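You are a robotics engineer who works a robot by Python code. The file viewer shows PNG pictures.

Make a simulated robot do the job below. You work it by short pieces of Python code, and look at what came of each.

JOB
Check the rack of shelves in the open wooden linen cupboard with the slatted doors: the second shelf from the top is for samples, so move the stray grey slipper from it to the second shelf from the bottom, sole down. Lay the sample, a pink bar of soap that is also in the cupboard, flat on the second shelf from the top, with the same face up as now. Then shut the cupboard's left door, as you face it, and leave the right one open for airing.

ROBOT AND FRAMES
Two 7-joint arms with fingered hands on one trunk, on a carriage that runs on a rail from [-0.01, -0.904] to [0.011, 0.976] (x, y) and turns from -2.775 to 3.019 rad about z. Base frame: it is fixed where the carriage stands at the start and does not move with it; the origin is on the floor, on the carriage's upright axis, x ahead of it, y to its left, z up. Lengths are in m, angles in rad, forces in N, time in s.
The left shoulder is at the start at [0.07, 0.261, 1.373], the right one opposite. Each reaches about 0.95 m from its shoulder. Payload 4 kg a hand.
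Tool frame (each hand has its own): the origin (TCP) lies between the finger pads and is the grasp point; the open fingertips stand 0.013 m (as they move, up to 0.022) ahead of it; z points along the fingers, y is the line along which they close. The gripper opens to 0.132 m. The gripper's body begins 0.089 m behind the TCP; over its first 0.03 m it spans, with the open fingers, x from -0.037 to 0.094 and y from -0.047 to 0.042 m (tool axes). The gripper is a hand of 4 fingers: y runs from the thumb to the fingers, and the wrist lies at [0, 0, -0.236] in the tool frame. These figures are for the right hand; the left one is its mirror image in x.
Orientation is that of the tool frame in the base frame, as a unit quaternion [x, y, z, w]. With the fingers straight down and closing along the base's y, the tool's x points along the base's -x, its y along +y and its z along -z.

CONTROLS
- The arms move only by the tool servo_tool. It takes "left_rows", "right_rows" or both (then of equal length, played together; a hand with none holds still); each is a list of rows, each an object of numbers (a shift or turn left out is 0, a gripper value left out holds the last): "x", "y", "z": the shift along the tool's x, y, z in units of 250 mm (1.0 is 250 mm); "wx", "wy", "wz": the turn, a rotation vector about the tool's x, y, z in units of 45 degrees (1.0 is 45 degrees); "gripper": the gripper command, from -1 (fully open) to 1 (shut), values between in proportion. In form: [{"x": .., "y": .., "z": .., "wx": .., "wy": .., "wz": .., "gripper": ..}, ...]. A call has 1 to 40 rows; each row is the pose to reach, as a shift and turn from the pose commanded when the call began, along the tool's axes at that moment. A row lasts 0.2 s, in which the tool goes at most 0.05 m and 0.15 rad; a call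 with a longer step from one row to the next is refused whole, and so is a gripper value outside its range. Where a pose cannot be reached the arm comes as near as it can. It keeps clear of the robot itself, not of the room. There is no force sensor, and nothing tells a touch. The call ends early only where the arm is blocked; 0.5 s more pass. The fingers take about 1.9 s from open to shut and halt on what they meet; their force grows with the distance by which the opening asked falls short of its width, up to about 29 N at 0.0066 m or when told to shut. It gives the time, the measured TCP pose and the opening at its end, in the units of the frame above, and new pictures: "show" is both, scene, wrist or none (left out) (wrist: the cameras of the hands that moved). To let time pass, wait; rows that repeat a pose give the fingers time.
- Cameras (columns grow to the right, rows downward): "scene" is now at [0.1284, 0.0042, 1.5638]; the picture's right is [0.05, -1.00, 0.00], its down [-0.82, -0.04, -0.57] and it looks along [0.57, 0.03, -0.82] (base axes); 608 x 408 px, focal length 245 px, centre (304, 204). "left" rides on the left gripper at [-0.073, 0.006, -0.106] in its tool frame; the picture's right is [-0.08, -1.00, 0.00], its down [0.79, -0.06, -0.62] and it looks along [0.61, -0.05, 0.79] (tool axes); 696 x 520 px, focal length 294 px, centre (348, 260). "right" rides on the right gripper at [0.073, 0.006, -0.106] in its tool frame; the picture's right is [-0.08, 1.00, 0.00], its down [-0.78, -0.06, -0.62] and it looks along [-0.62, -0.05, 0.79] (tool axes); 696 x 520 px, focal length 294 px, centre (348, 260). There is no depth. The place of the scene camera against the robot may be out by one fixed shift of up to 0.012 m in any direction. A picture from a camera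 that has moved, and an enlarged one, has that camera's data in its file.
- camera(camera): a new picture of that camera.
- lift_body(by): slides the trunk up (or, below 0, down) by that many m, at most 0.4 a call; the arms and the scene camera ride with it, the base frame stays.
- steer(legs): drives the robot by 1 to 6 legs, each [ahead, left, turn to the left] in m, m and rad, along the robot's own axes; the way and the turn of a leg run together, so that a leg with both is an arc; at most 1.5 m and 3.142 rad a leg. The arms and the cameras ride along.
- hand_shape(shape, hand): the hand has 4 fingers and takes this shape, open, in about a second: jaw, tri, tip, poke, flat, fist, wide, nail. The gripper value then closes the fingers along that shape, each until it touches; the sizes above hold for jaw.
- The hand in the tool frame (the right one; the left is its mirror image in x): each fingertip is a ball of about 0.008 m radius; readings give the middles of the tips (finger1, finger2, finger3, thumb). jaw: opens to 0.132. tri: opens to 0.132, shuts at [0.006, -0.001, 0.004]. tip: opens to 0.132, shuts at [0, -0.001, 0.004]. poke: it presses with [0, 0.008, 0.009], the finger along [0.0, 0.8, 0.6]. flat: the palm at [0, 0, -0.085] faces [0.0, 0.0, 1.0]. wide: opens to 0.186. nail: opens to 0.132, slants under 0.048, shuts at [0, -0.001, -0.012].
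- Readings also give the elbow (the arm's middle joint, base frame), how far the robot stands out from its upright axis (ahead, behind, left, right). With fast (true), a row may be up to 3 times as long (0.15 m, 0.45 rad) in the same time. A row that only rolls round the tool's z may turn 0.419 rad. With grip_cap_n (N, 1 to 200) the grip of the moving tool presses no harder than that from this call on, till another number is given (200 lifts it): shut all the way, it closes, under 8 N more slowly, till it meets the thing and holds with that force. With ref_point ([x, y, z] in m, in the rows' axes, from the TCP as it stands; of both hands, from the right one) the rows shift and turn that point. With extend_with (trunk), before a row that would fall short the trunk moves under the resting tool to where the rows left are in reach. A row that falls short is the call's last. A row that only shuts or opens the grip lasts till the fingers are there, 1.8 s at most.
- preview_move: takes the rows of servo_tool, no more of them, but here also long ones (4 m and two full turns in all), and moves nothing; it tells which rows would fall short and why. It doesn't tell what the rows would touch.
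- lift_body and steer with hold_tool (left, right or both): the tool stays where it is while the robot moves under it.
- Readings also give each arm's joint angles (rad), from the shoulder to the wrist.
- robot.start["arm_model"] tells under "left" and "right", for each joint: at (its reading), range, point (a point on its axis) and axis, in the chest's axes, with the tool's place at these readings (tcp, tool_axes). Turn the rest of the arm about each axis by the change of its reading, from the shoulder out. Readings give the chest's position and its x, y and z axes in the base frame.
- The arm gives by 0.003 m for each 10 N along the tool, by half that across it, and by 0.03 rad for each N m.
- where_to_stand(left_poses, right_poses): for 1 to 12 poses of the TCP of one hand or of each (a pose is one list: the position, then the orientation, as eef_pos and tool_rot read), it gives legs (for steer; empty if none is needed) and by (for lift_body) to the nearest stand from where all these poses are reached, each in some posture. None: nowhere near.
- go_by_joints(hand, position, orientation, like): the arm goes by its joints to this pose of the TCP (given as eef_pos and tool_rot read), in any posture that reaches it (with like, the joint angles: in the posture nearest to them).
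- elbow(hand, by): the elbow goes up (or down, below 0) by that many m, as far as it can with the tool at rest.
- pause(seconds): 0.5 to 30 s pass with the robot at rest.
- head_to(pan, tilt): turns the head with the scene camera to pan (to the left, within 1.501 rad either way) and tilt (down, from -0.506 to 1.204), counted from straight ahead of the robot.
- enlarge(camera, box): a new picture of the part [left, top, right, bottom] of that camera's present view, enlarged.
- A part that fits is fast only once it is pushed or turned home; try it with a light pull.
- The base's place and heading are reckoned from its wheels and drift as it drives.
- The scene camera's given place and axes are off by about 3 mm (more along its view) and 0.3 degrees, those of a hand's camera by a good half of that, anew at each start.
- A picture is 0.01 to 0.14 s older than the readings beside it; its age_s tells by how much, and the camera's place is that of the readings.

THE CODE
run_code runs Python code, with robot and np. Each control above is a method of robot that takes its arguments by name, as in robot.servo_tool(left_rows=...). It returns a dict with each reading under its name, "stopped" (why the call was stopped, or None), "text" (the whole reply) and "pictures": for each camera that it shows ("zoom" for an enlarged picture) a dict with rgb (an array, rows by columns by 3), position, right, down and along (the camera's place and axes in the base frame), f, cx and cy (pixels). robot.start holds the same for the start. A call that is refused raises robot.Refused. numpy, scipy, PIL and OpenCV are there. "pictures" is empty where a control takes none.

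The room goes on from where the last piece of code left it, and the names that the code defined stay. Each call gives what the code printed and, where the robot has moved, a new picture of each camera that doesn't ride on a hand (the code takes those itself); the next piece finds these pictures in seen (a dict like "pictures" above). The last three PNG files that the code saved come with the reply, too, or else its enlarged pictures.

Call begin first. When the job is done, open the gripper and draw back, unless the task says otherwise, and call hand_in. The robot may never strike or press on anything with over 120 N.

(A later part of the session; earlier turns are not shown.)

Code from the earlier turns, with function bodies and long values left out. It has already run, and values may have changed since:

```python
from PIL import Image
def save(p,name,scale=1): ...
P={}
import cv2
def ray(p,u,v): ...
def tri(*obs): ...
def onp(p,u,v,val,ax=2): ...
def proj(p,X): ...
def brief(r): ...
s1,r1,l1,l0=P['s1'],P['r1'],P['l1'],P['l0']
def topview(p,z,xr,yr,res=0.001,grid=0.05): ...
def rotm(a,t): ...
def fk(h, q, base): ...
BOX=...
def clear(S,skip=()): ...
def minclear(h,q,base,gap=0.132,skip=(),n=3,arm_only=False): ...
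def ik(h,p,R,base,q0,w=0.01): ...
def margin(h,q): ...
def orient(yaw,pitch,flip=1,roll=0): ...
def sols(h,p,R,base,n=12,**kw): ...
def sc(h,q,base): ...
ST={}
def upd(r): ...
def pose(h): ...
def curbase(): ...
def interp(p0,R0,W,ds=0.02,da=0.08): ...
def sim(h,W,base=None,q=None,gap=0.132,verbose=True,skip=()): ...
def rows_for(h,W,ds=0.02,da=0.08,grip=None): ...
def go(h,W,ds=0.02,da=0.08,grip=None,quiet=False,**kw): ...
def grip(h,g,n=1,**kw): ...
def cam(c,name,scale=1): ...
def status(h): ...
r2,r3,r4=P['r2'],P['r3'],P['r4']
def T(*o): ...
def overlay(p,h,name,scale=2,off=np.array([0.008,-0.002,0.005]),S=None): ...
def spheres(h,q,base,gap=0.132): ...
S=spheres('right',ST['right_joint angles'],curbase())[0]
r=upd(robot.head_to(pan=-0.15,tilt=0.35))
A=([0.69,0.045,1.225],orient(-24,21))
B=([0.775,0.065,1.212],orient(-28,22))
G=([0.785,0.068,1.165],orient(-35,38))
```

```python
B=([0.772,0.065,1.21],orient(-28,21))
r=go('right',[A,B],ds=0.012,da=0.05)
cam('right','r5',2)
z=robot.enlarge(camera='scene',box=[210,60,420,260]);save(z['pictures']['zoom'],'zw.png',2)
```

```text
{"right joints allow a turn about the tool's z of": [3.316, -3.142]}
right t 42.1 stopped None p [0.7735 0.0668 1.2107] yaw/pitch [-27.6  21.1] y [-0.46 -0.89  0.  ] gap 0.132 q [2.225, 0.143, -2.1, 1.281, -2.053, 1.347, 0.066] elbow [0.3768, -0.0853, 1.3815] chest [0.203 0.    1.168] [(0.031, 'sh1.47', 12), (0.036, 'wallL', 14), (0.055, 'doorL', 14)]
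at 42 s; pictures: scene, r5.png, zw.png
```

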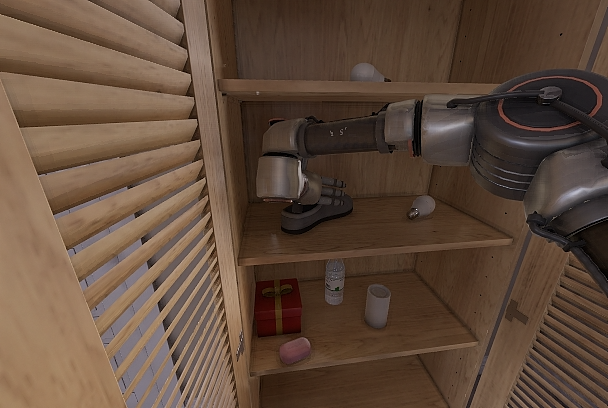

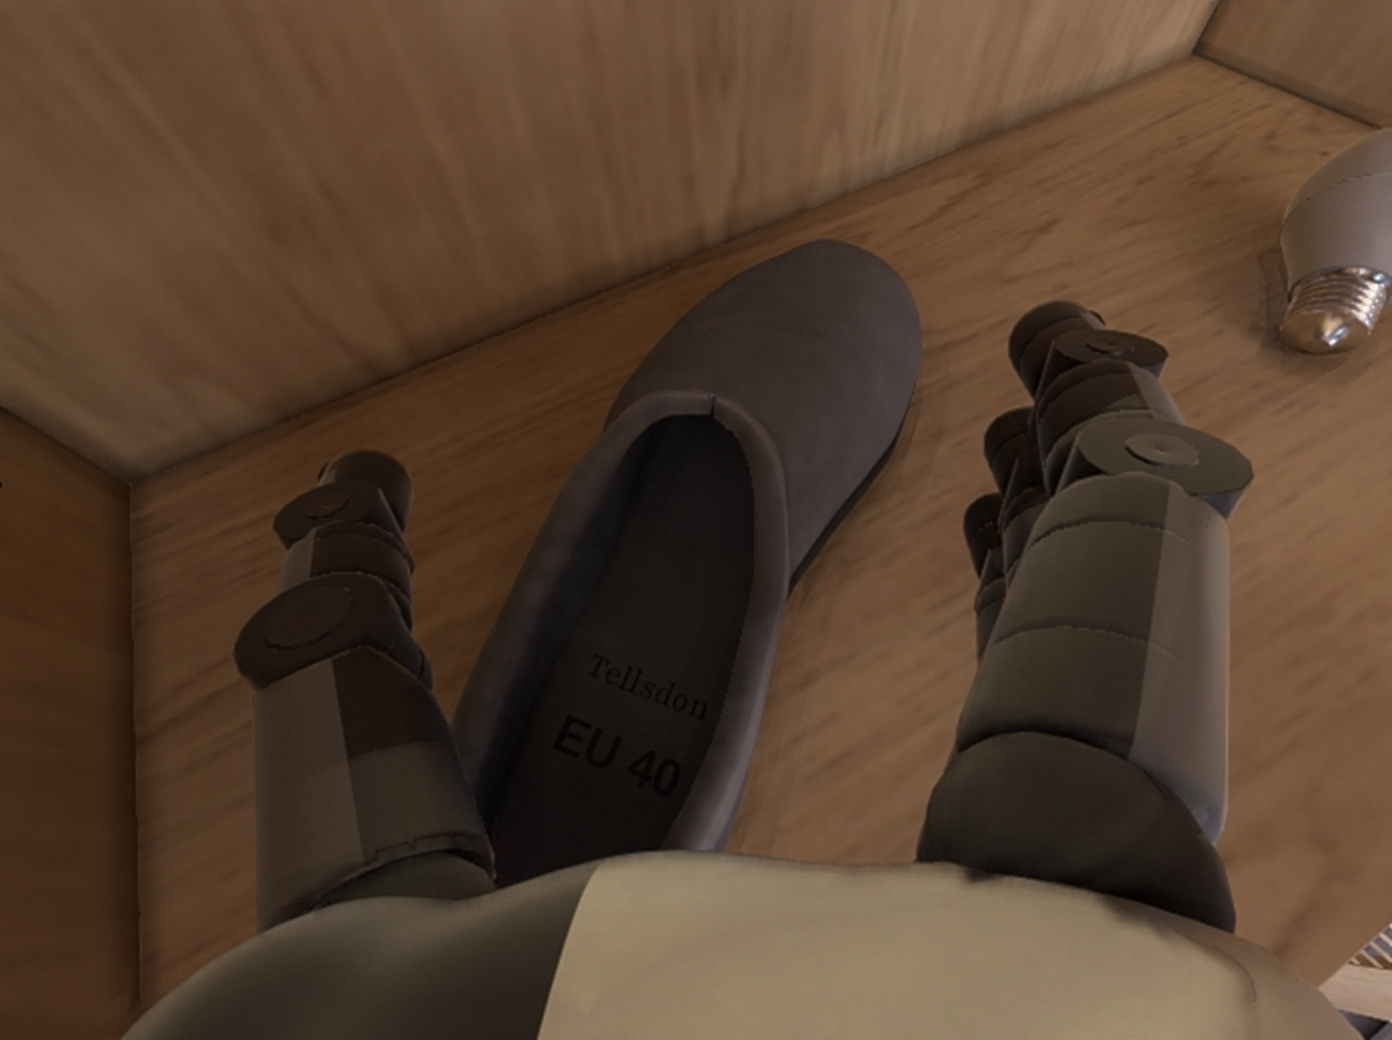

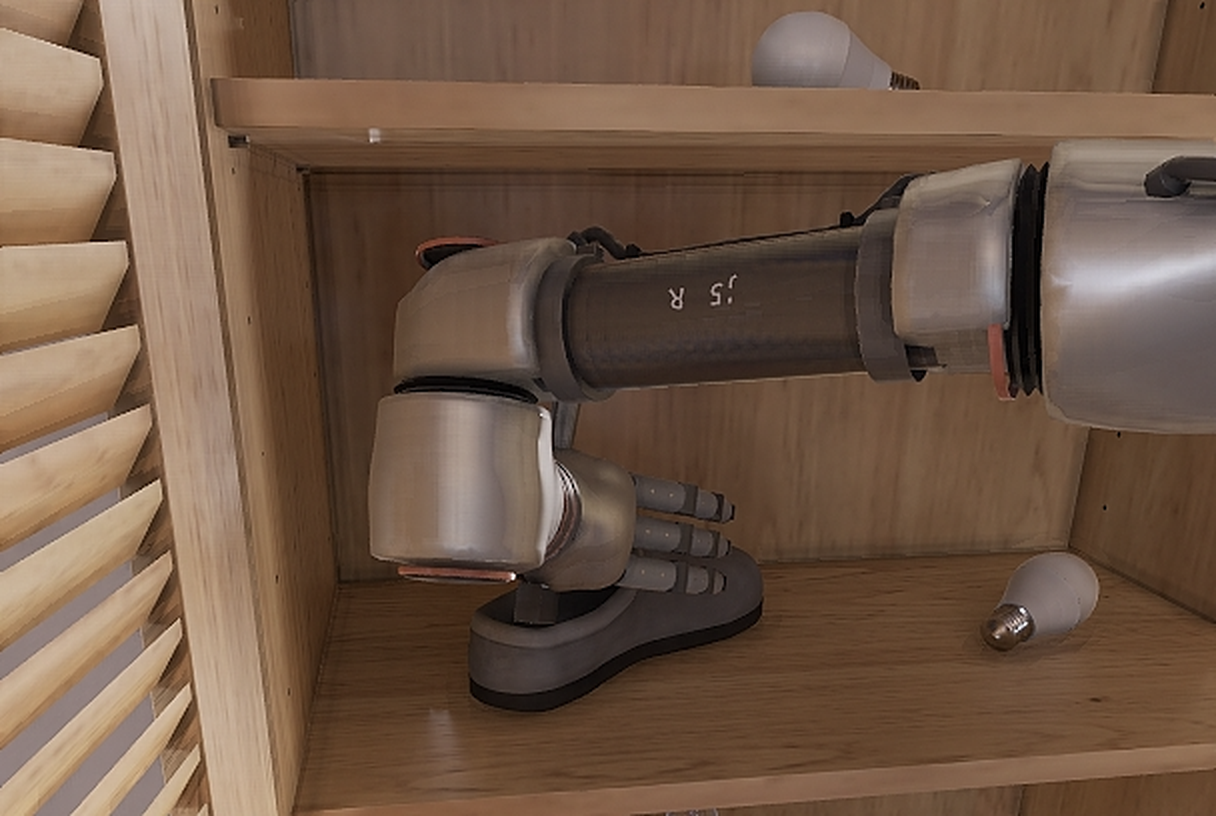

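```python
zn=z['pictures']['zoom'];P['zw2']=zn
off=np.array([0.006,0.003,0.005])
def totool(p,pos,R):
    return dict(p,position=R.T@(p['position']-off-pos),right=R.T@p['right'],down=R.T@p['down'],along=R.T@p['along'])
a=totool(P['zw'],np.array([0.7098,0.0478,1.2597]),orient(-21.8,25.1));b=totool(zn,*pose('right'));c=totool(P['s2'],np.array([0.5021,0.054,1.0589]),orient(-9.3,45.2))
d=totool(P['o1'],np.array([0.641,0.0321,1.2508]),orient(-22.1,24.8))
print('block bottom',tri((a,405/2,800/2),(b,537/2,624/2),(c,425,193)))
print('block bottom',tri((b,537/2,624/2),(c,425,193)),tri((a,405/2,800/2),(b,537/2,624/2),(d,322/2,712/2)))
save(P['s2'],'t2.png',2)
r5=P['r5']
print('tongue',T((r5,713,405),(r4,619,372)),'E',T((r5,573,733),(r4,513,602)))
sc_=dict(zn,position=zn['position']-off)
print('heel rim near',onp(sc_,520/2,628/2,0.705,0),onp(sc_,520/2,712/2,1.123),onp(sc_,470/2,622/2,0.72,0))
```

```text
block bottom (array([-0.0551,  0.0061, -0.1195]), [0.0029, 0.0027, 0.0056])
block bottom (array([-0.0563,  0.0069, -0.1193]), [0.0041, 0.0041]) (array([-0.0534,  0.0061, -0.1253]), [0.001, 0.0014, 0.0014])
tongue (array([0.802 , 0.0446, 1.1976]), [0.0004, 0.0004]) E (array([0.7614, 0.1211, 1.1333]), [0.0005, 0.0005])
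heel rim near [0.705  0.1268 1.1824] [0.7109 0.127  1.123 ] [0.72   0.1559 1.1821]
at 42 s; pictures: t2.png
```

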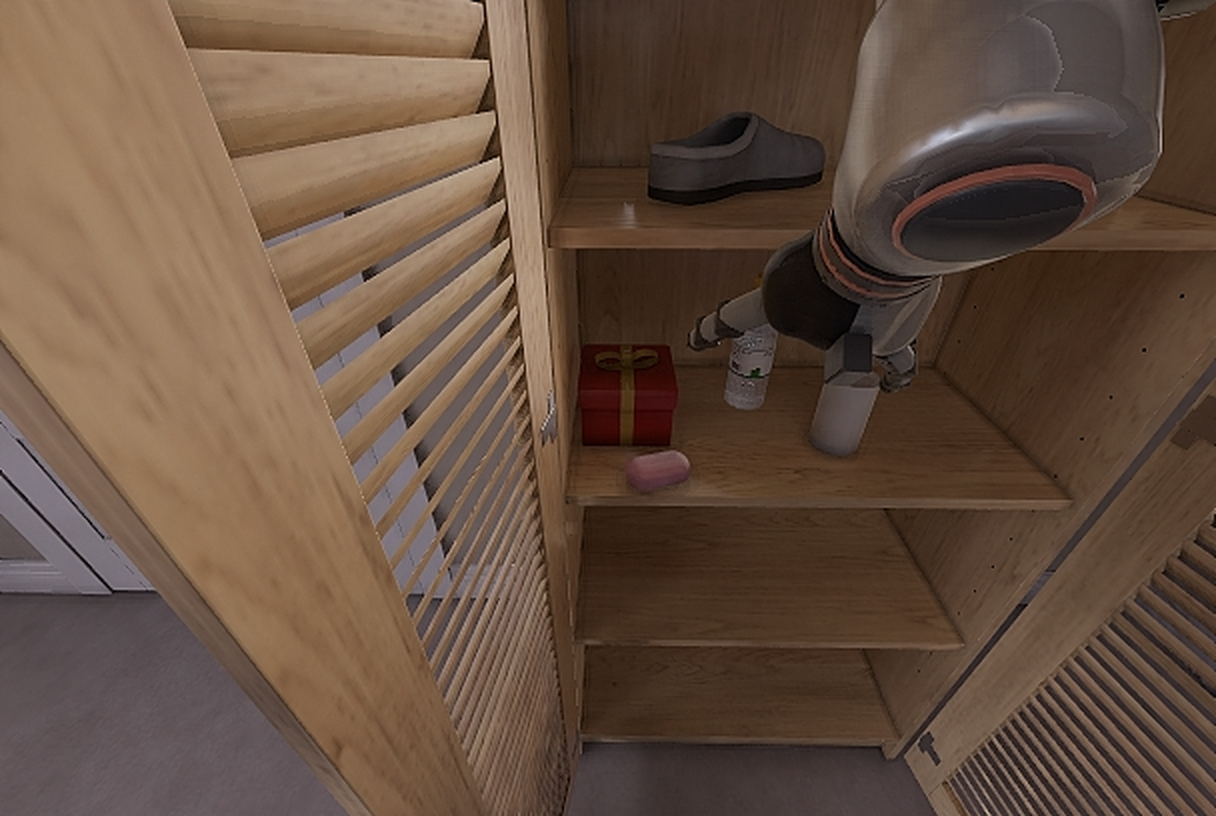

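```python
for u,v in[(600,435),(545,520),(455,720),(790,500),(788,600),(750,780)]:print(u,v,onp(r5,u/2,v/2,1.178),onp(r5,u/2,v/2,1.16))
G=([0.786,0.069,1.165],orient(-35,38))
r=go('right',[G],ds=0.008,da=0.03)
cam('right','r6',2)
z=robot.enlarge(camera='scene',box=[210,60,420,260]);save(z['pictures']['zoom'],'zw.png',2)
```

```text
600 435 [0.8254 0.0723 1.178 ] [0.8409 0.0695 1.16  ]
545 520 [0.8057 0.0985 1.178 ] [0.8186 0.099  1.16  ]
455 720 [0.765  0.1377 1.178 ] [0.7726 0.1433 1.16  ]
790 500 [0.7751 0.0362 1.178 ] [0.7841 0.0288 1.16  ]
788 600 [0.7503 0.0534 1.178 ] [0.7561 0.0482 1.16  ]
750 780 [0.7193 0.084  1.178 ] [0.7211 0.0827 1.16  ]
{"right joints allow a turn about the tool's z of": [3.142, -2.793]}
right t 44.6 stopped None p [0.7854 0.0685 1.1649] yaw/pitch [-35.2  38.1] y [-0.58 -0.82 -0.  ] gap 0.132 q [2.087, 0.096, -2.014, 0.974, -1.833, 1.419, -0.119] elbow [0.4039, -0.0627, 1.3412] chest [0.203 0.    1.168] [(0.01, 'sh1.12', 19), (0.029, 'sh1.47', 12), (0.029, 'wallL', 14)]
at 45 s; pictures: scene, r6.png, zw.png
```

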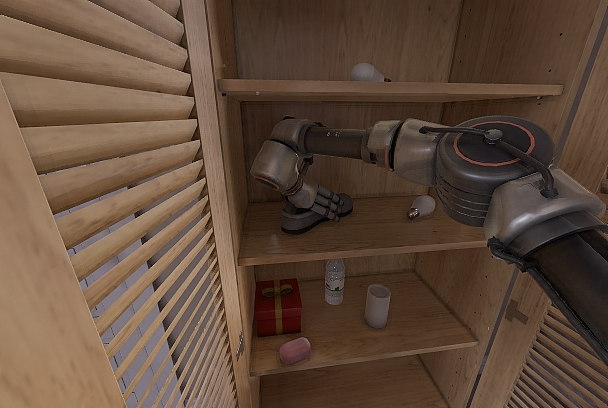

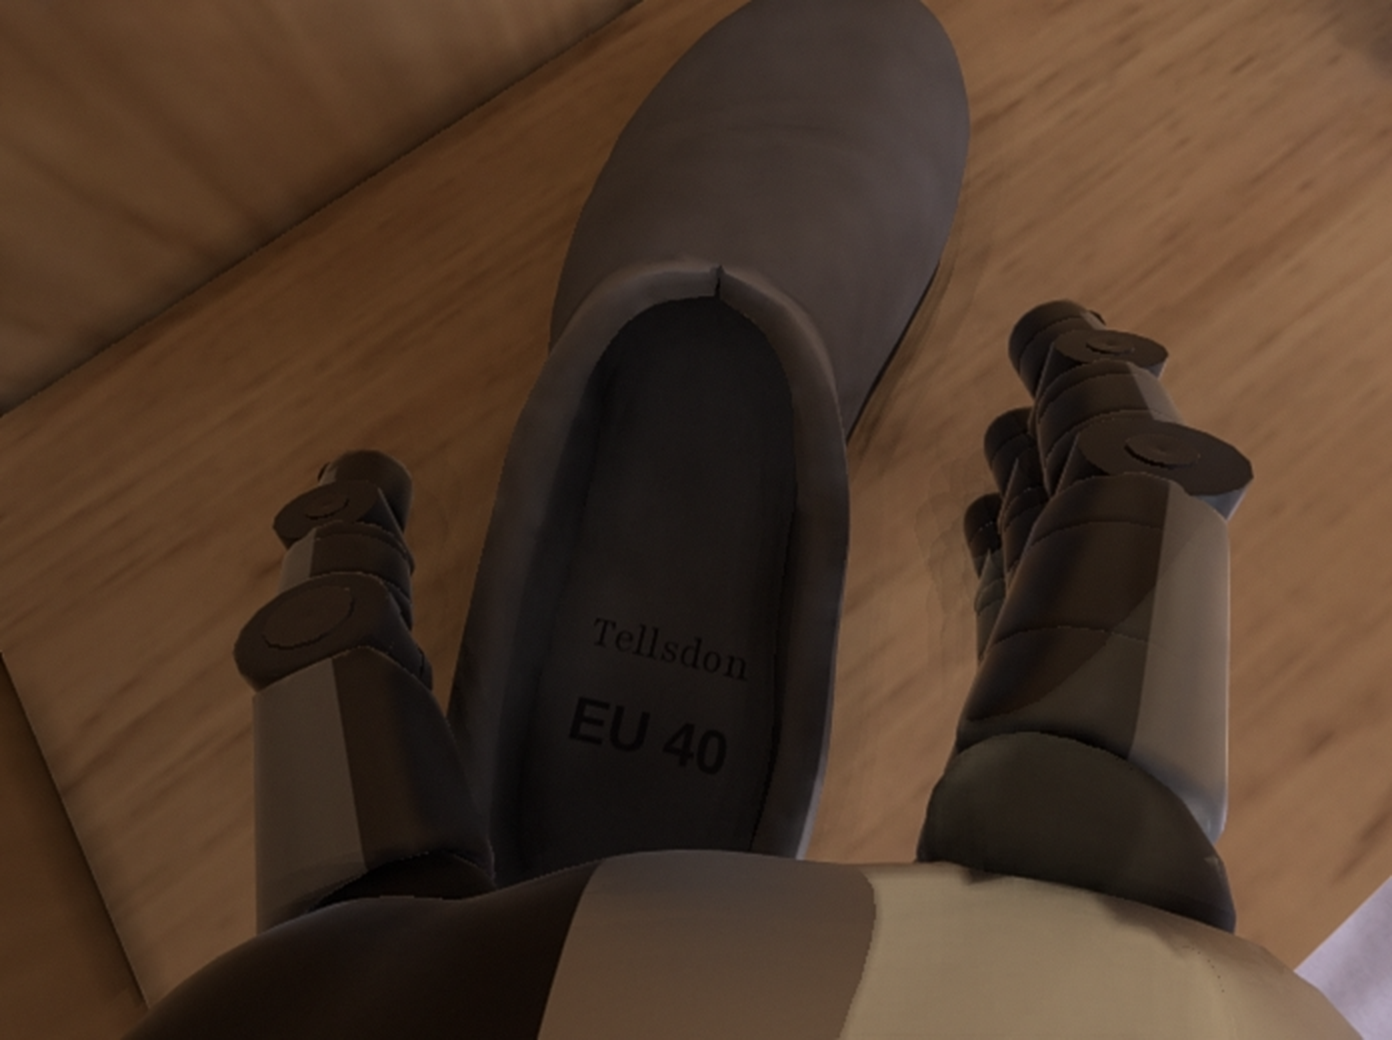

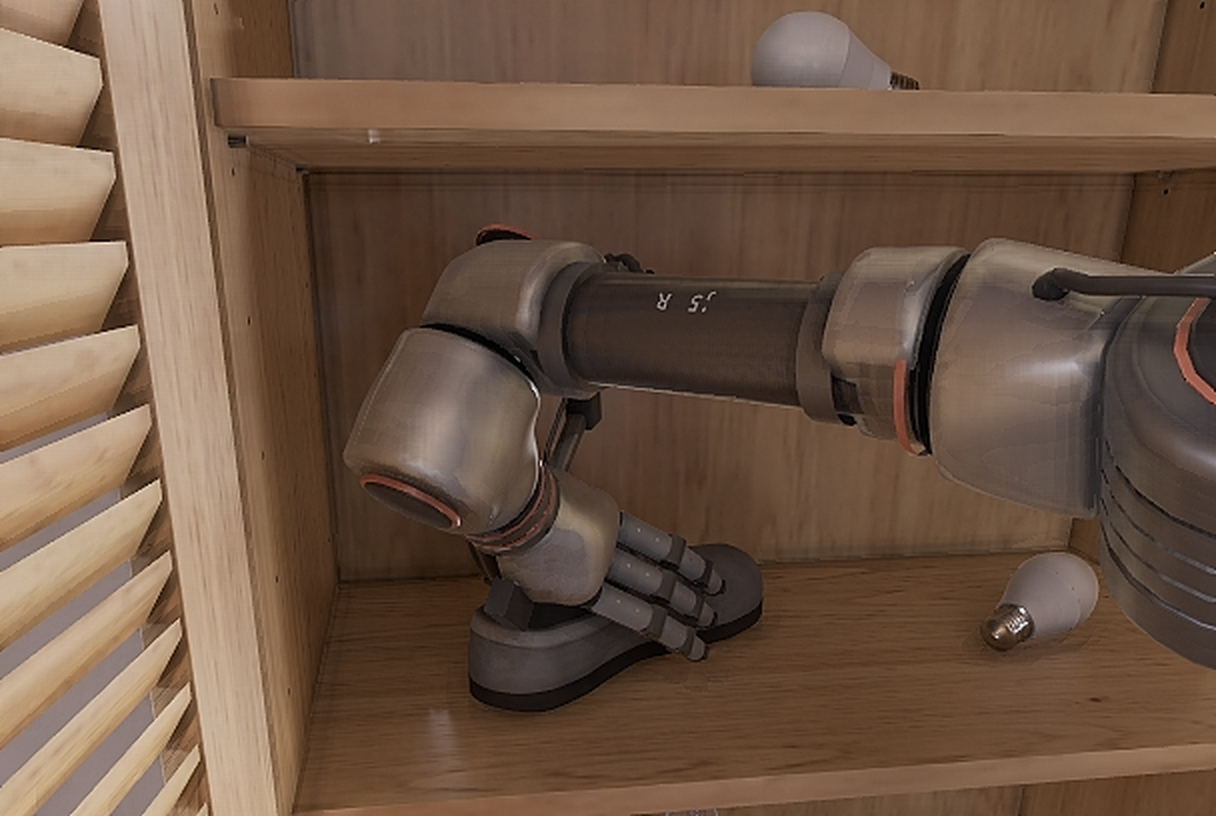

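```python
r=go('right',[([0.788,0.071,1.164],orient(-36,38))],quiet=True)
r=grip('right',1,n=2,grip_cap_n=16)
cam('right','r7',2)
z=robot.enlarge(camera='scene',box=[240,140,390,260]);save(z['pictures']['zoom'],'zw.png',2)
```

```text
{"right joints allow a turn about the tool's z of": [3.142, -2.793]}
right t 49.0 stopped None p [0.7857 0.069  1.1627] yaw/pitch [-36.1  37.8] y [-0.59 -0.81  0.01] gap 0.0588 q [2.082, 0.079, -2.018, 0.951, -1.834, 1.428, -0.124] elbow [0.4048, -0.0585, 1.3365] chest [0.203 0.    1.168] [(0.01, 'sh1.12', 19), (0.024, 'wallL', 14), (0.031, 'sh1.47', 12)]
[[0.0231, 0.0367, 0.0045], [0.0001, 0.0346, 0.0049], [-0.0232, 0.0344, 0.0048], [0.0002, -0.0411, 0.0038]]
at 49 s; pictures: scene, r7.png, zw.png
```

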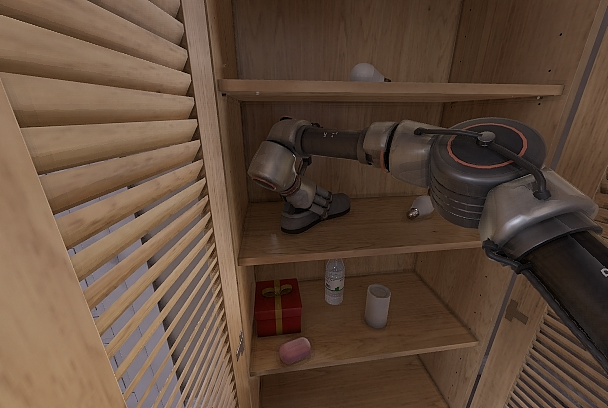

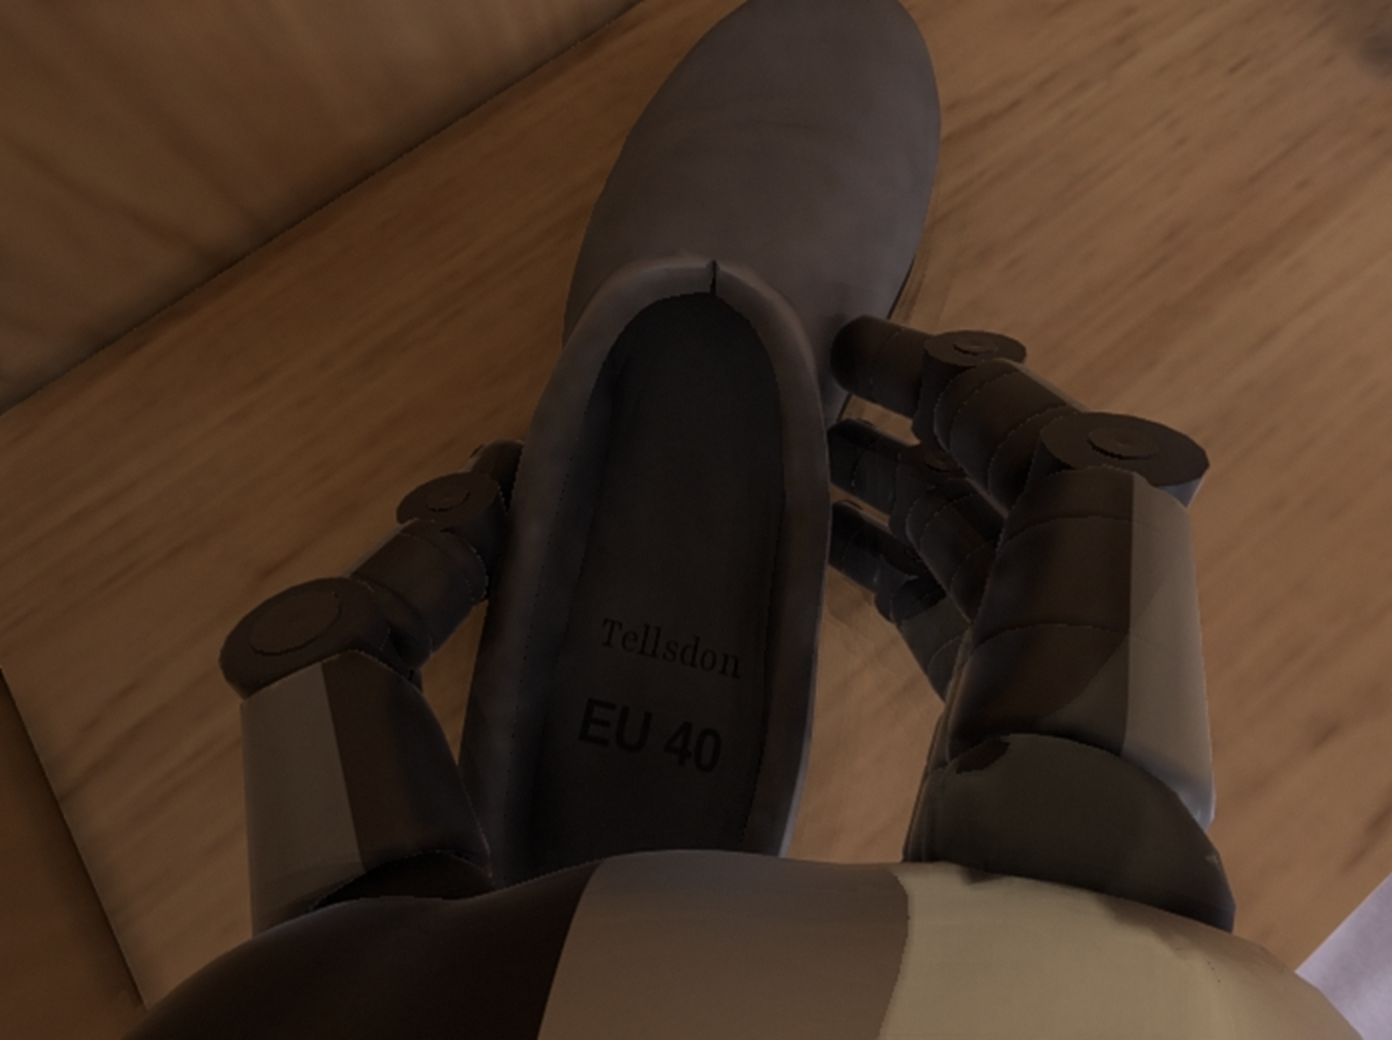

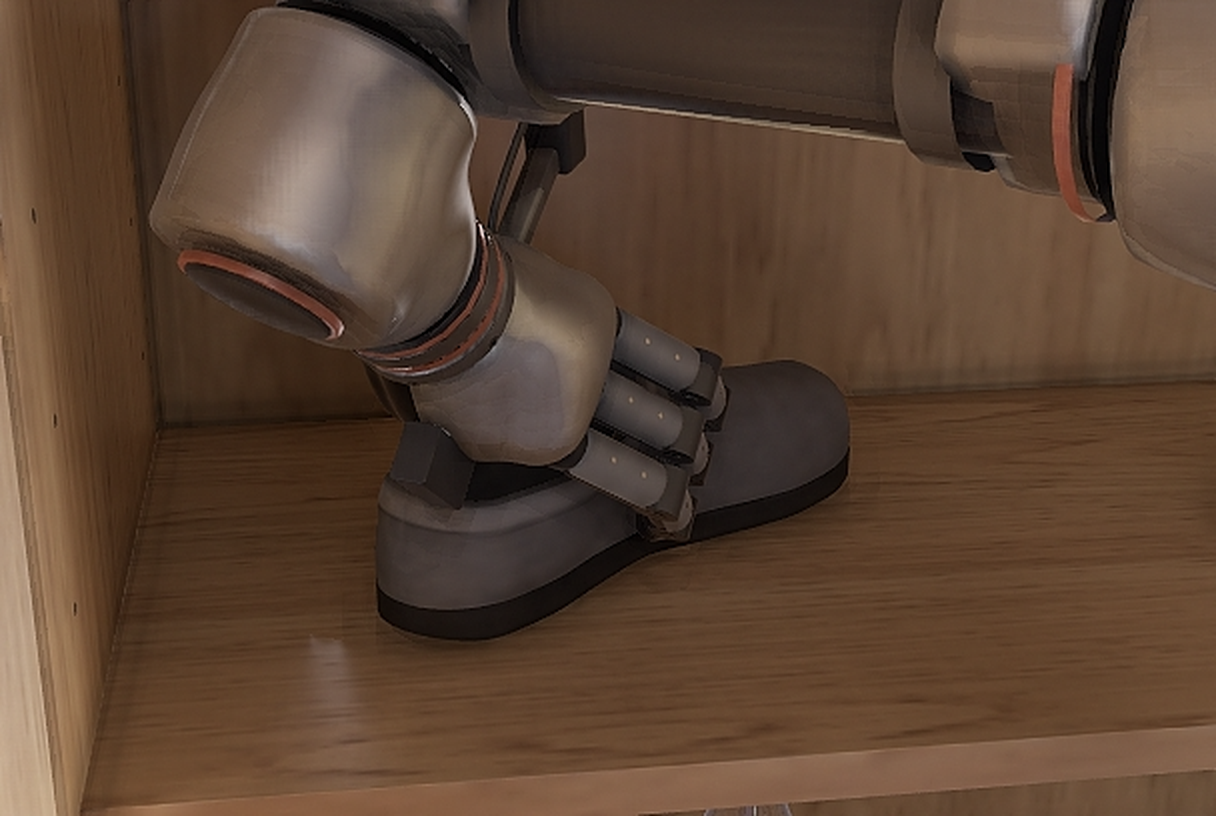

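```python
Gp,GR=pose('right')
r=go('right',[([0.785,0.067,1.176],orient(-36,36.5)),([0.765,0.05,1.178],orient(-35,36))],ds=0.006,da=0.03)
cam('right','r8',1)
z=robot.enlarge(camera='scene',box=[240,140,390,260]);save(z['pictures']['zoom'],'zw.png',2)
sim('right',[([0.66,0.01,1.178],orient(-32,36)),([0.55,-0.03,1.18],orient(-32,36)),([0.46,-0.06,1.18],orient(-36,37))],gap=0.06)
```

```text
{"right joints allow a turn about the tool's z of": [3.142, -2.967]}
right t 50.8 stopped None p [0.767  0.0498 1.1798] yaw/pitch [-35.   36.3] y [-0.58 -0.82 -0.  ] gap 0.0432 q [2.143, 0.159, -2.025, 1.107, -1.85, 1.438, -0.068] elbow [0.393, -0.0902, 1.3612] chest [0.203 0.    1.168] [(0.019, 'sh1.47', 12), (0.024, 'sh1.12', 19), (0.044, 'wallL', 14)]
   (0.019, 'sh1.47', 12) 0.5 0.0 [ 2.31  0.39 -2.03  1.63 -1.85  1.51  0.13] [ 0.34 -0.17  1.4 ]
   (0.025, 'sh1.12', 19) 0.39 0.0 [ 2.46  0.56 -2.02  2.02 -1.78  1.61  0.28] [ 0.29 -0.23  1.42]
   (0.067, 'sh1.12', 25) 0.26 0.0 [ 2.57  0.65 -1.99  2.25 -1.65  1.73  0.43] [ 0.25 -0.26  1.42]
at 51 s; pictures: scene, r8.png, zw.png
```

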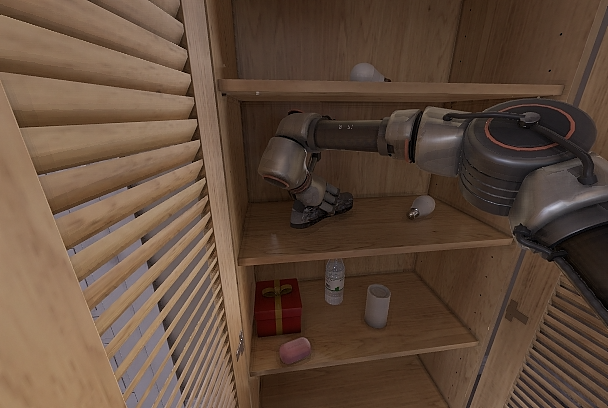

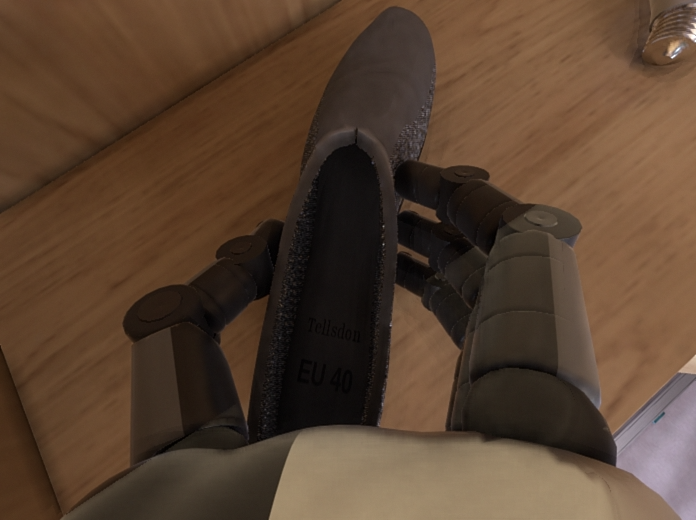

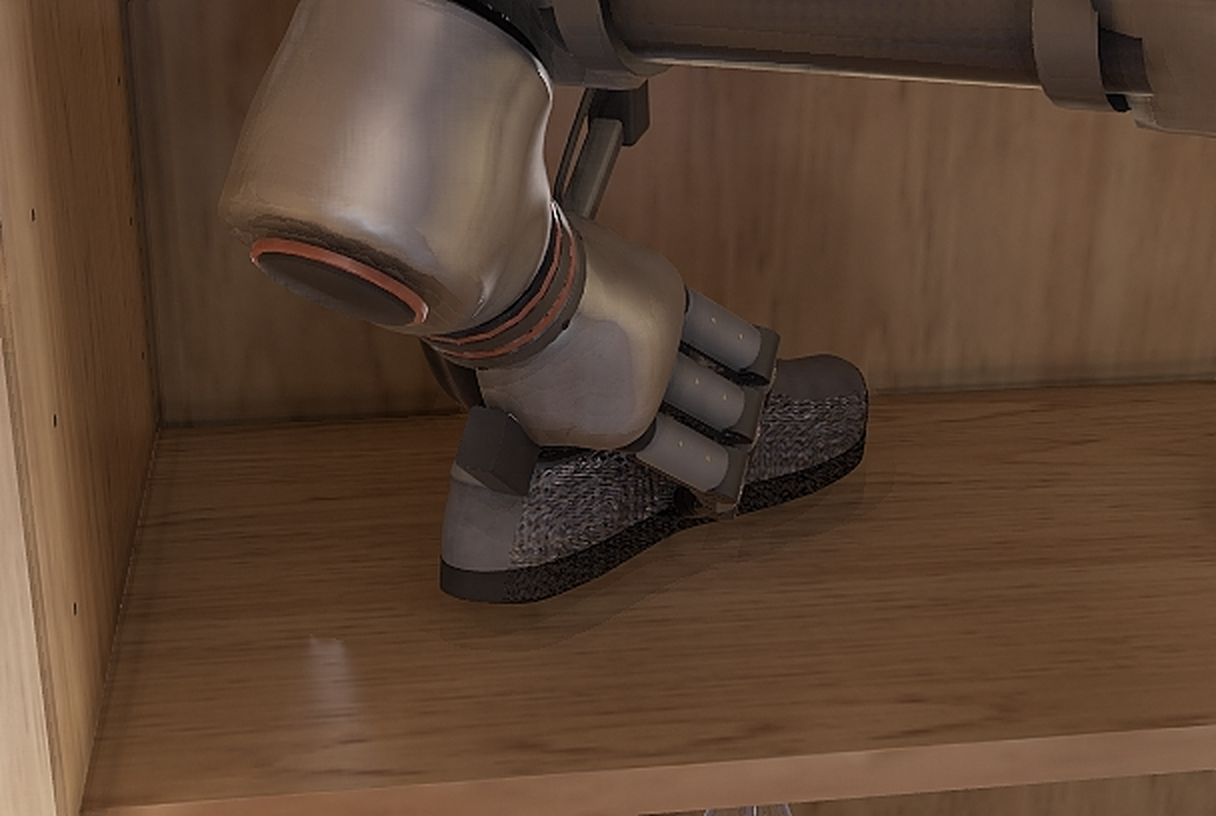

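```python
r=grip('right',1,n=3,grip_cap_n=8)
r=upd(robot.pause(seconds=1.5));status('right')
cam('right','r8',1)
z=robot.enlarge(camera='scene',box=[240,140,390,260]);save(z['pictures']['zoom'],'zw.png',2)
```

```text
right t 51.8 stopped None p [0.7665 0.0495 1.1786] yaw/pitch [-35.2  36.4] y [-0.58 -0.82 -0.  ] gap 0.0412 q [2.143, 0.157, -2.025, 1.103, -1.848, 1.438, -0.07] elbow [0.3923, -0.0885, 1.3618] chest [0.203 0.    1.168] [(0.019, 'sh1.47', 12), (0.024, 'sh1.12', 19), (0.043, 'wallL', 14)]
[[0.0229, 0.0262, 0.0055], [0.0, 0.0271, 0.0049], [-0.0227, 0.0237, 0.0055], [0.0, -0.0318, 0.0026]]
right t 53.3 stopped None p [0.7665 0.0495 1.1786] yaw/pitch [-35.2  36.4] y [-0.58 -0.82 -0.  ] gap 0.04 q [2.143, 0.157, -2.025, 1.103, -1.848, 1.438, -0.07] elbow [0.3923, -0.0885, 1.3618] chest [0.203 0.    1.168] [(0.019, 'sh1.47', 12), (0.024, 'sh1.12', 19), (0.043, 'wallL', 14)]
at 53 s; pictures: scene, r8.png, zw.png
```

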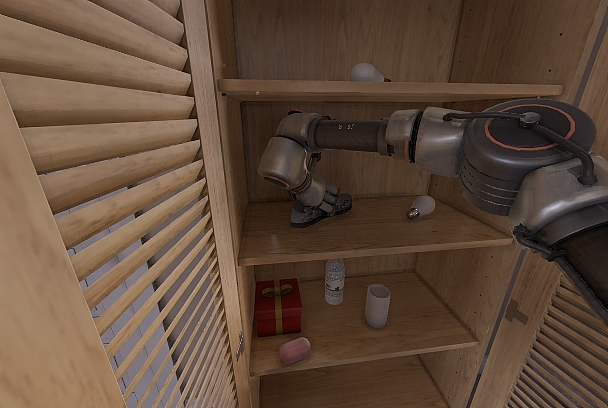

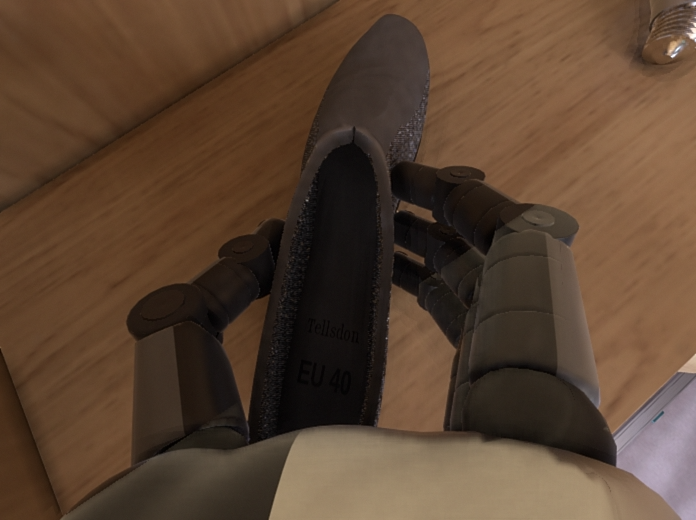

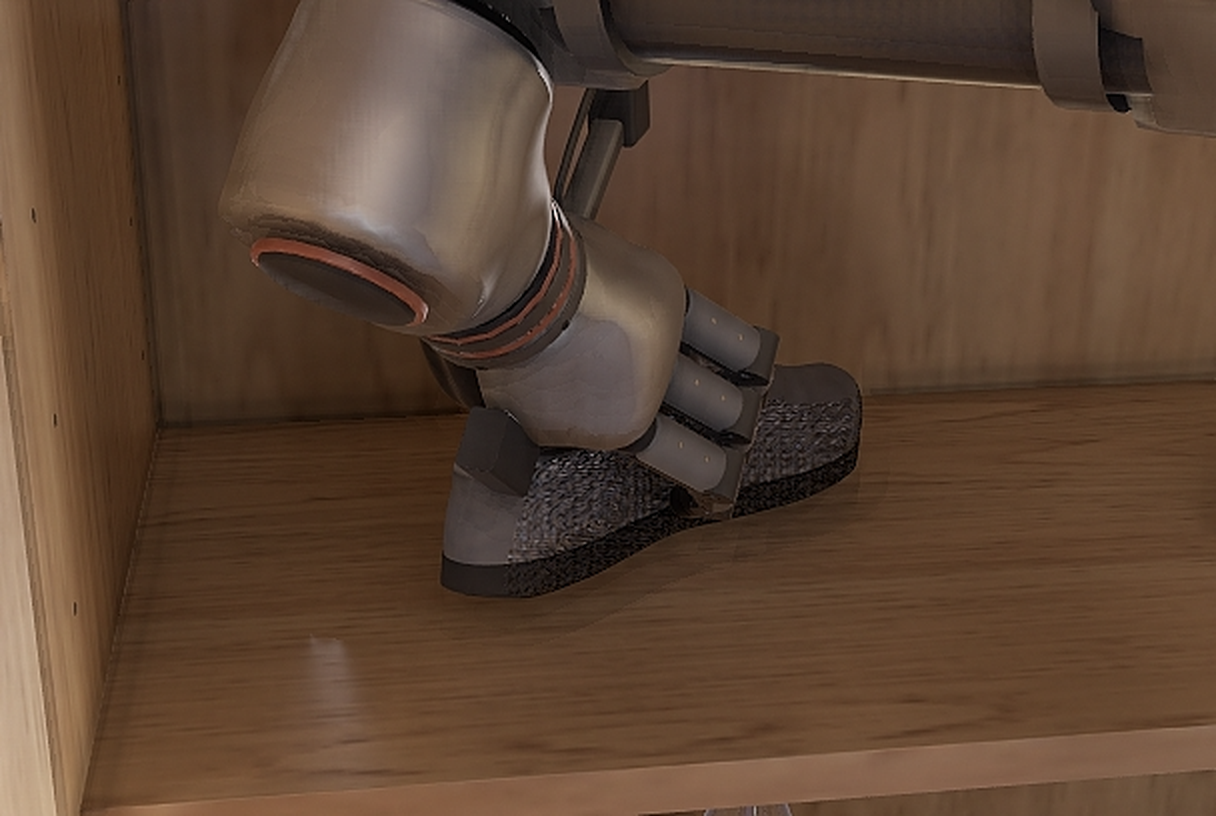

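```python
r=go('right',[([0.68,0.015,1.179],orient(-33,35)),([0.62,-0.005,1.185],orient(-32,35))],ds=0.012,da=0.03,grip=1,grip_cap_n=10)
cam('right','r9',1)
r=go('right',[([0.54,-0.03,1.20],orient(-32,35)),([0.465,-0.05,1.20],orient(-36,36))],ds=0.015,da=0.03)
cam('right','r10',1)
```

```text
{"right joints allow a turn about the tool's z of": [2.967, -3.142]}
right t 56.6 stopped None p [ 0.6208 -0.0061  1.1842] yaw/pitch [-31.6  34.6] y [-0.52 -0.85 -0.  ] gap 0.0387 q [2.396, 0.443, -2.059, 1.794, -1.827, 1.527, 0.199] elbow [0.3195, -0.1925, 1.4124] chest [0.204 0.    1.166] [(0.032, 'sh1.12', 19), (0.08, 'sh1.47', 12), (0.139, 'wallL', 12)]
{"right joints allow a turn about the tool's z of": [2.618, -3.316]}
right t 59.3 stopped None p [ 0.4652 -0.0506  1.2001] yaw/pitch [-35.6  36.3] y [-0.58 -0.81 -0.  ] gap 0.0385 q [2.613, 0.616, -1.993, 2.197, -1.618, 1.721, 0.387] elbow [0.2444, -0.2532, 1.4373] chest [0.204 0.    1.166] [(0.119, 'doorR', 5), (0.136, 'sh1.12', 25), (0.191, 'doorL', 12)]
at 59 s; pictures: scene, r9.png, r10.png
```

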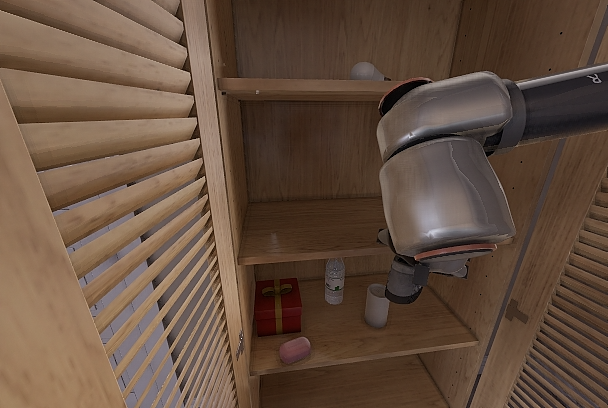

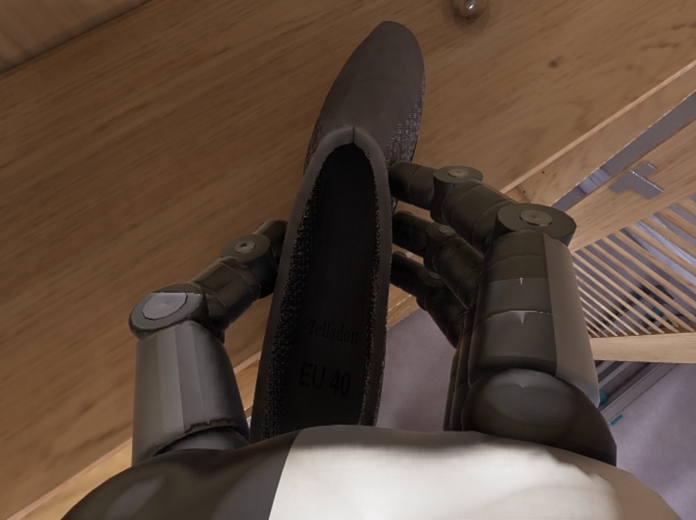

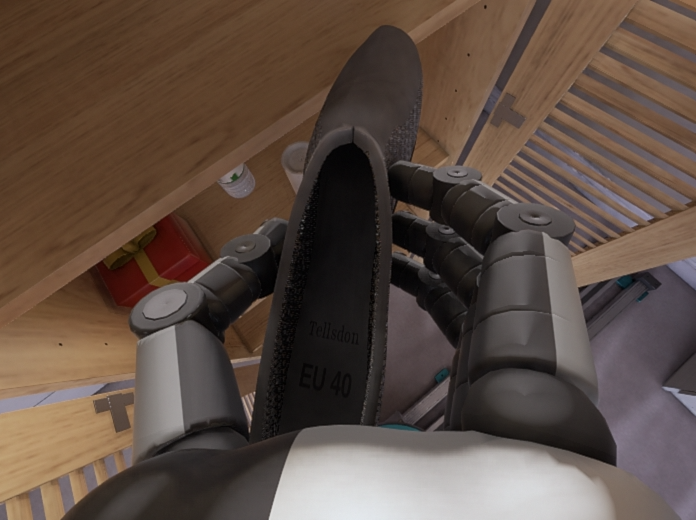

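```python
r=go('right',[([0.45,-0.05,1.20],orient(-38,34))],ds=0.01,da=0.03,grip=1,grip_cap_n=17)
p=cam('right','r11',1)
for zz in(1.16,1.18,1.2):print(onp(p,380,28,zz),onp(p,345,70,zz))
print(ST['stands out'],ST['trunk travel left (down, up)'])
```

```text
{"right joints allow a turn about the tool's z of": [2.443, -3.491]}
right t 60.2 stopped None p [ 0.4504 -0.0486  1.1998] yaw/pitch [-39.   33.8] y [-0.63 -0.78  0.01] gap 0.0361 q [2.621, 0.565, -1.99, 2.229, -1.599, 1.77, 0.48] elbow [0.2481, -0.2332, 1.4464] chest [0.204 0.    1.166] [(0.136, 'doorR', 5), (0.149, 'sh1.12', 25), (0.174, 'doorL', 12)]
[ 0.5792 -0.1904  1.16  ] [ 0.5659 -0.1437  1.16  ]
[ 0.5579 -0.1694  1.18  ] [ 0.5464 -0.1286  1.18  ]
[ 0.5367 -0.1485  1.2   ] [ 0.5268 -0.1135  1.2   ]
[0.628, 0.219, 0.984, 1.318] [-0.643, 0.297]
at 60 s; pictures: scene, r11.png
```

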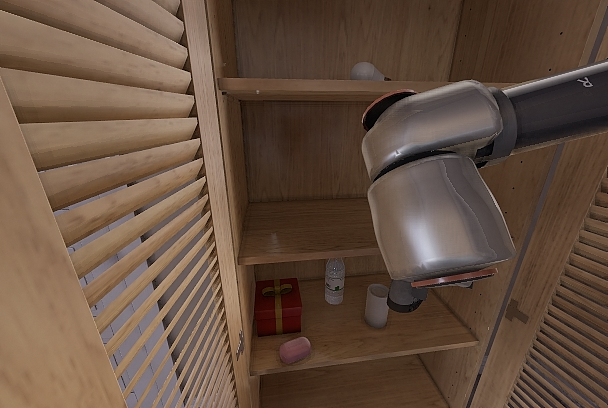

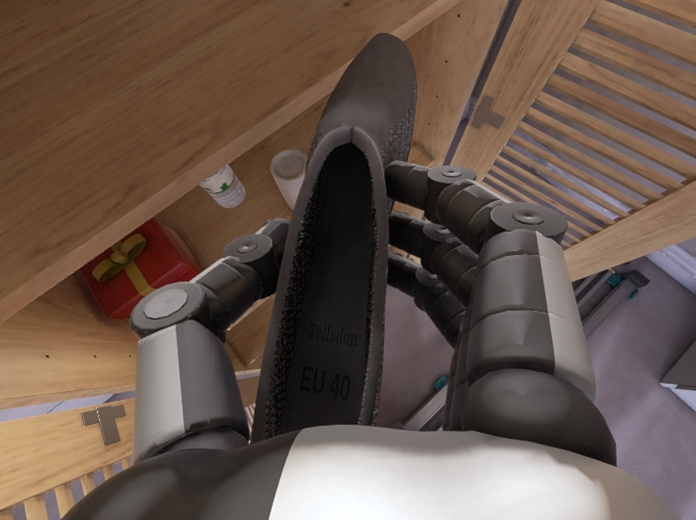

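```python
r=upd(robot.lift_body(by=-0.32));status('right')
cam('right','r12',1)
if ST['right_finger_gap']>0.025 and not ST['stopped']:
    r=upd(robot.lift_body(by=-0.30));status('right');status('left')
cam('right','r13',1)
p=cam('scene','s13',2)
```

```text
right t 64.4 stopped None p [ 0.4501 -0.0486  0.8799] yaw/pitch [-38.8  33.8] y [-0.62 -0.78  0.01] gap 0.0358 q [2.628, 0.562, -2.0, 2.234, -1.597, 1.761, 0.487] elbow [0.246, -0.2338, 1.1331] chest [0.204 0.    0.85 ] [(0.136, 'doorR', 5), (0.164, 'sh0.78', 25), (0.175, 'doorL', 12)]
right t 68.6 stopped None p [ 0.4484 -0.0491  0.5803] yaw/pitch [-38.8  33.8] y [-0.62 -0.78  0.01] gap 0.0358 q [2.632, 0.564, -1.997, 2.227, -1.593, 1.763, 0.476] elbow [0.2443, -0.2361, 0.826] chest [0.203 0.    0.545] [(0.135, 'doorR', 5), (0.176, 'doorL', 12), (0.182, 'sh0.78', 18)]
left t 68.6 stopped None p [0.5298 0.6173 0.5766] yaw/pitch [-44.9  89.8] y [-0.  1. -0.] gap 0.1322 q [-0.407, 2.391, 0.398, 1.389, -0.82, 1.571, -1.414] elbow [0.2071, 0.7103, 0.7907] chest [0.203 0.    0.545] [(0.127, 'doorL', 0), (0.264, 'wallL', 26), (0.313, 'sh0.78', 26)]
at 69 s; pictures: scene, r12.png, r13.png, s13.png
```

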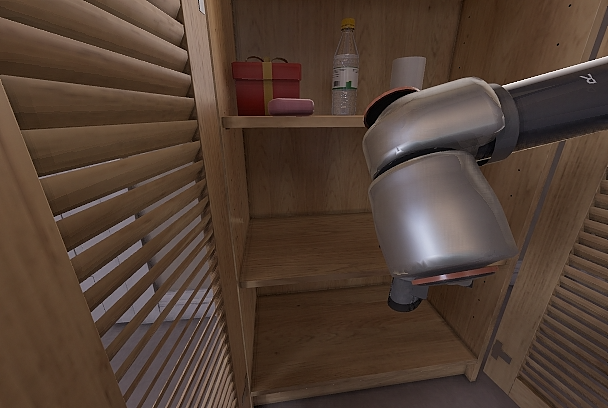

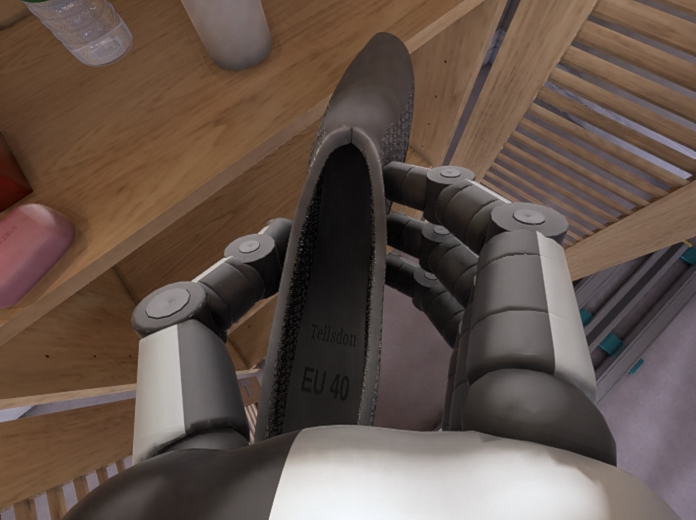

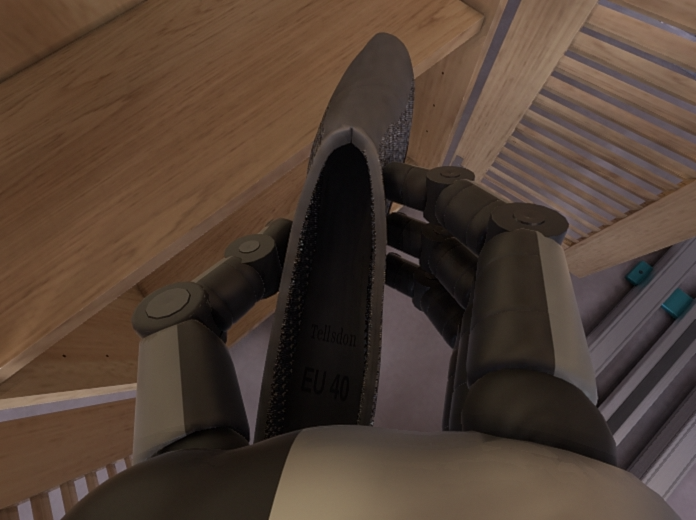

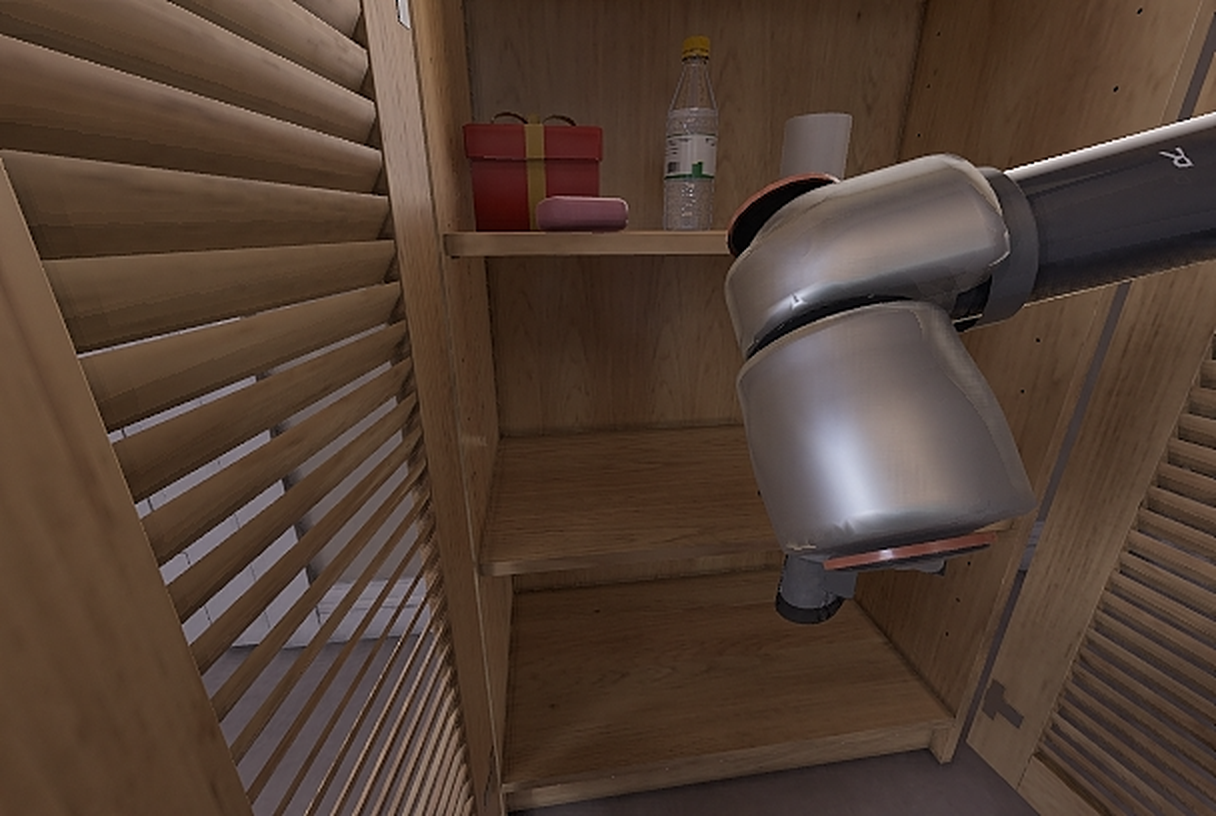

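```python
s13=P['s13'];r13=P['r13'];r12=P['r12'];s2=P['s2']
print('sh4 L scene',T((s13,479,563),(s1,459,638),(s2,576,640)),'sh3 L scene',T((s13,445,234),(s1,414,497),(s2,567,499)))
print('sh4 R hand',tri((r13,483,17),(r1,467/2,408/2),(r2,946/2,436/2)))
print('sh4 L hand',tri((r1,951/2,376/2),(r2,553/2,516/2)))
W=[([0.50,-0.04,0.51],orient(-36,32)),([0.64,-0.04,0.495],orient(-35,32)),([0.76,-0.04,0.49],orient(-35,32)),([0.76,-0.04,0.472],orient(-35,33))]
sim('right',W+[([0.75,-0.04,0.515],orient(-32,20)),([0.6,0.0,0.53],orient(-25,20))],gap=0.04)
```

```text
sh4 L scene (array([0.6172, 0.2583, 0.4501]), [0.0024, 0.0025, 0.0006]) sh3 L scene (array([0.6116, 0.2568, 0.7898]), [0.0014, 0.0018, 0.0005])
sh4 R hand (array([ 0.5773, -0.3057,  0.4961]), [0.0143, 0.0616, 0.0711])
sh4 L hand (array([0.6235, 0.2652, 0.413 ]), [0.001, 0.001])
   (0.108, 'sh0.43', 25) 0.26 0.0 [ 2.46  0.48 -2.09  2.22 -1.8   1.68  0.6 ] [ 0.3  -0.21  0.8 ]
   (0.033, 'sh0.43', 19) 0.33 0.0 [ 2.31  0.44 -2.17  1.83 -1.97  1.49  0.35] [ 0.34 -0.19  0.77]
   (0.024, 'sh0.78', 11) 0.39 0.0 [ 2.15  0.34 -2.17  1.38 -2.    1.32  0.12] [ 0.38 -0.16  0.73]
   (0.01, 'sh0.43', 19) 0.39 0.0 [ 2.12  0.34 -2.17  1.39 -2.    1.31  0.13] [ 0.39 -0.16  0.72]
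   (0.024, 'sh0.43', 19) 0.33 0.0 [ 2.21  0.32 -2.23  1.55 -2.19  1.36  0.29] [ 0.37 -0.15  0.75]
   (0.048, 'sh0.78', 12) 0.34 0.0 [ 2.41  0.38 -2.16  2.07 -2.11  1.55  0.5 ] [ 0.32 -0.17  0.8 ]
at 69 s; pictures: none, as the robot has not moved
```

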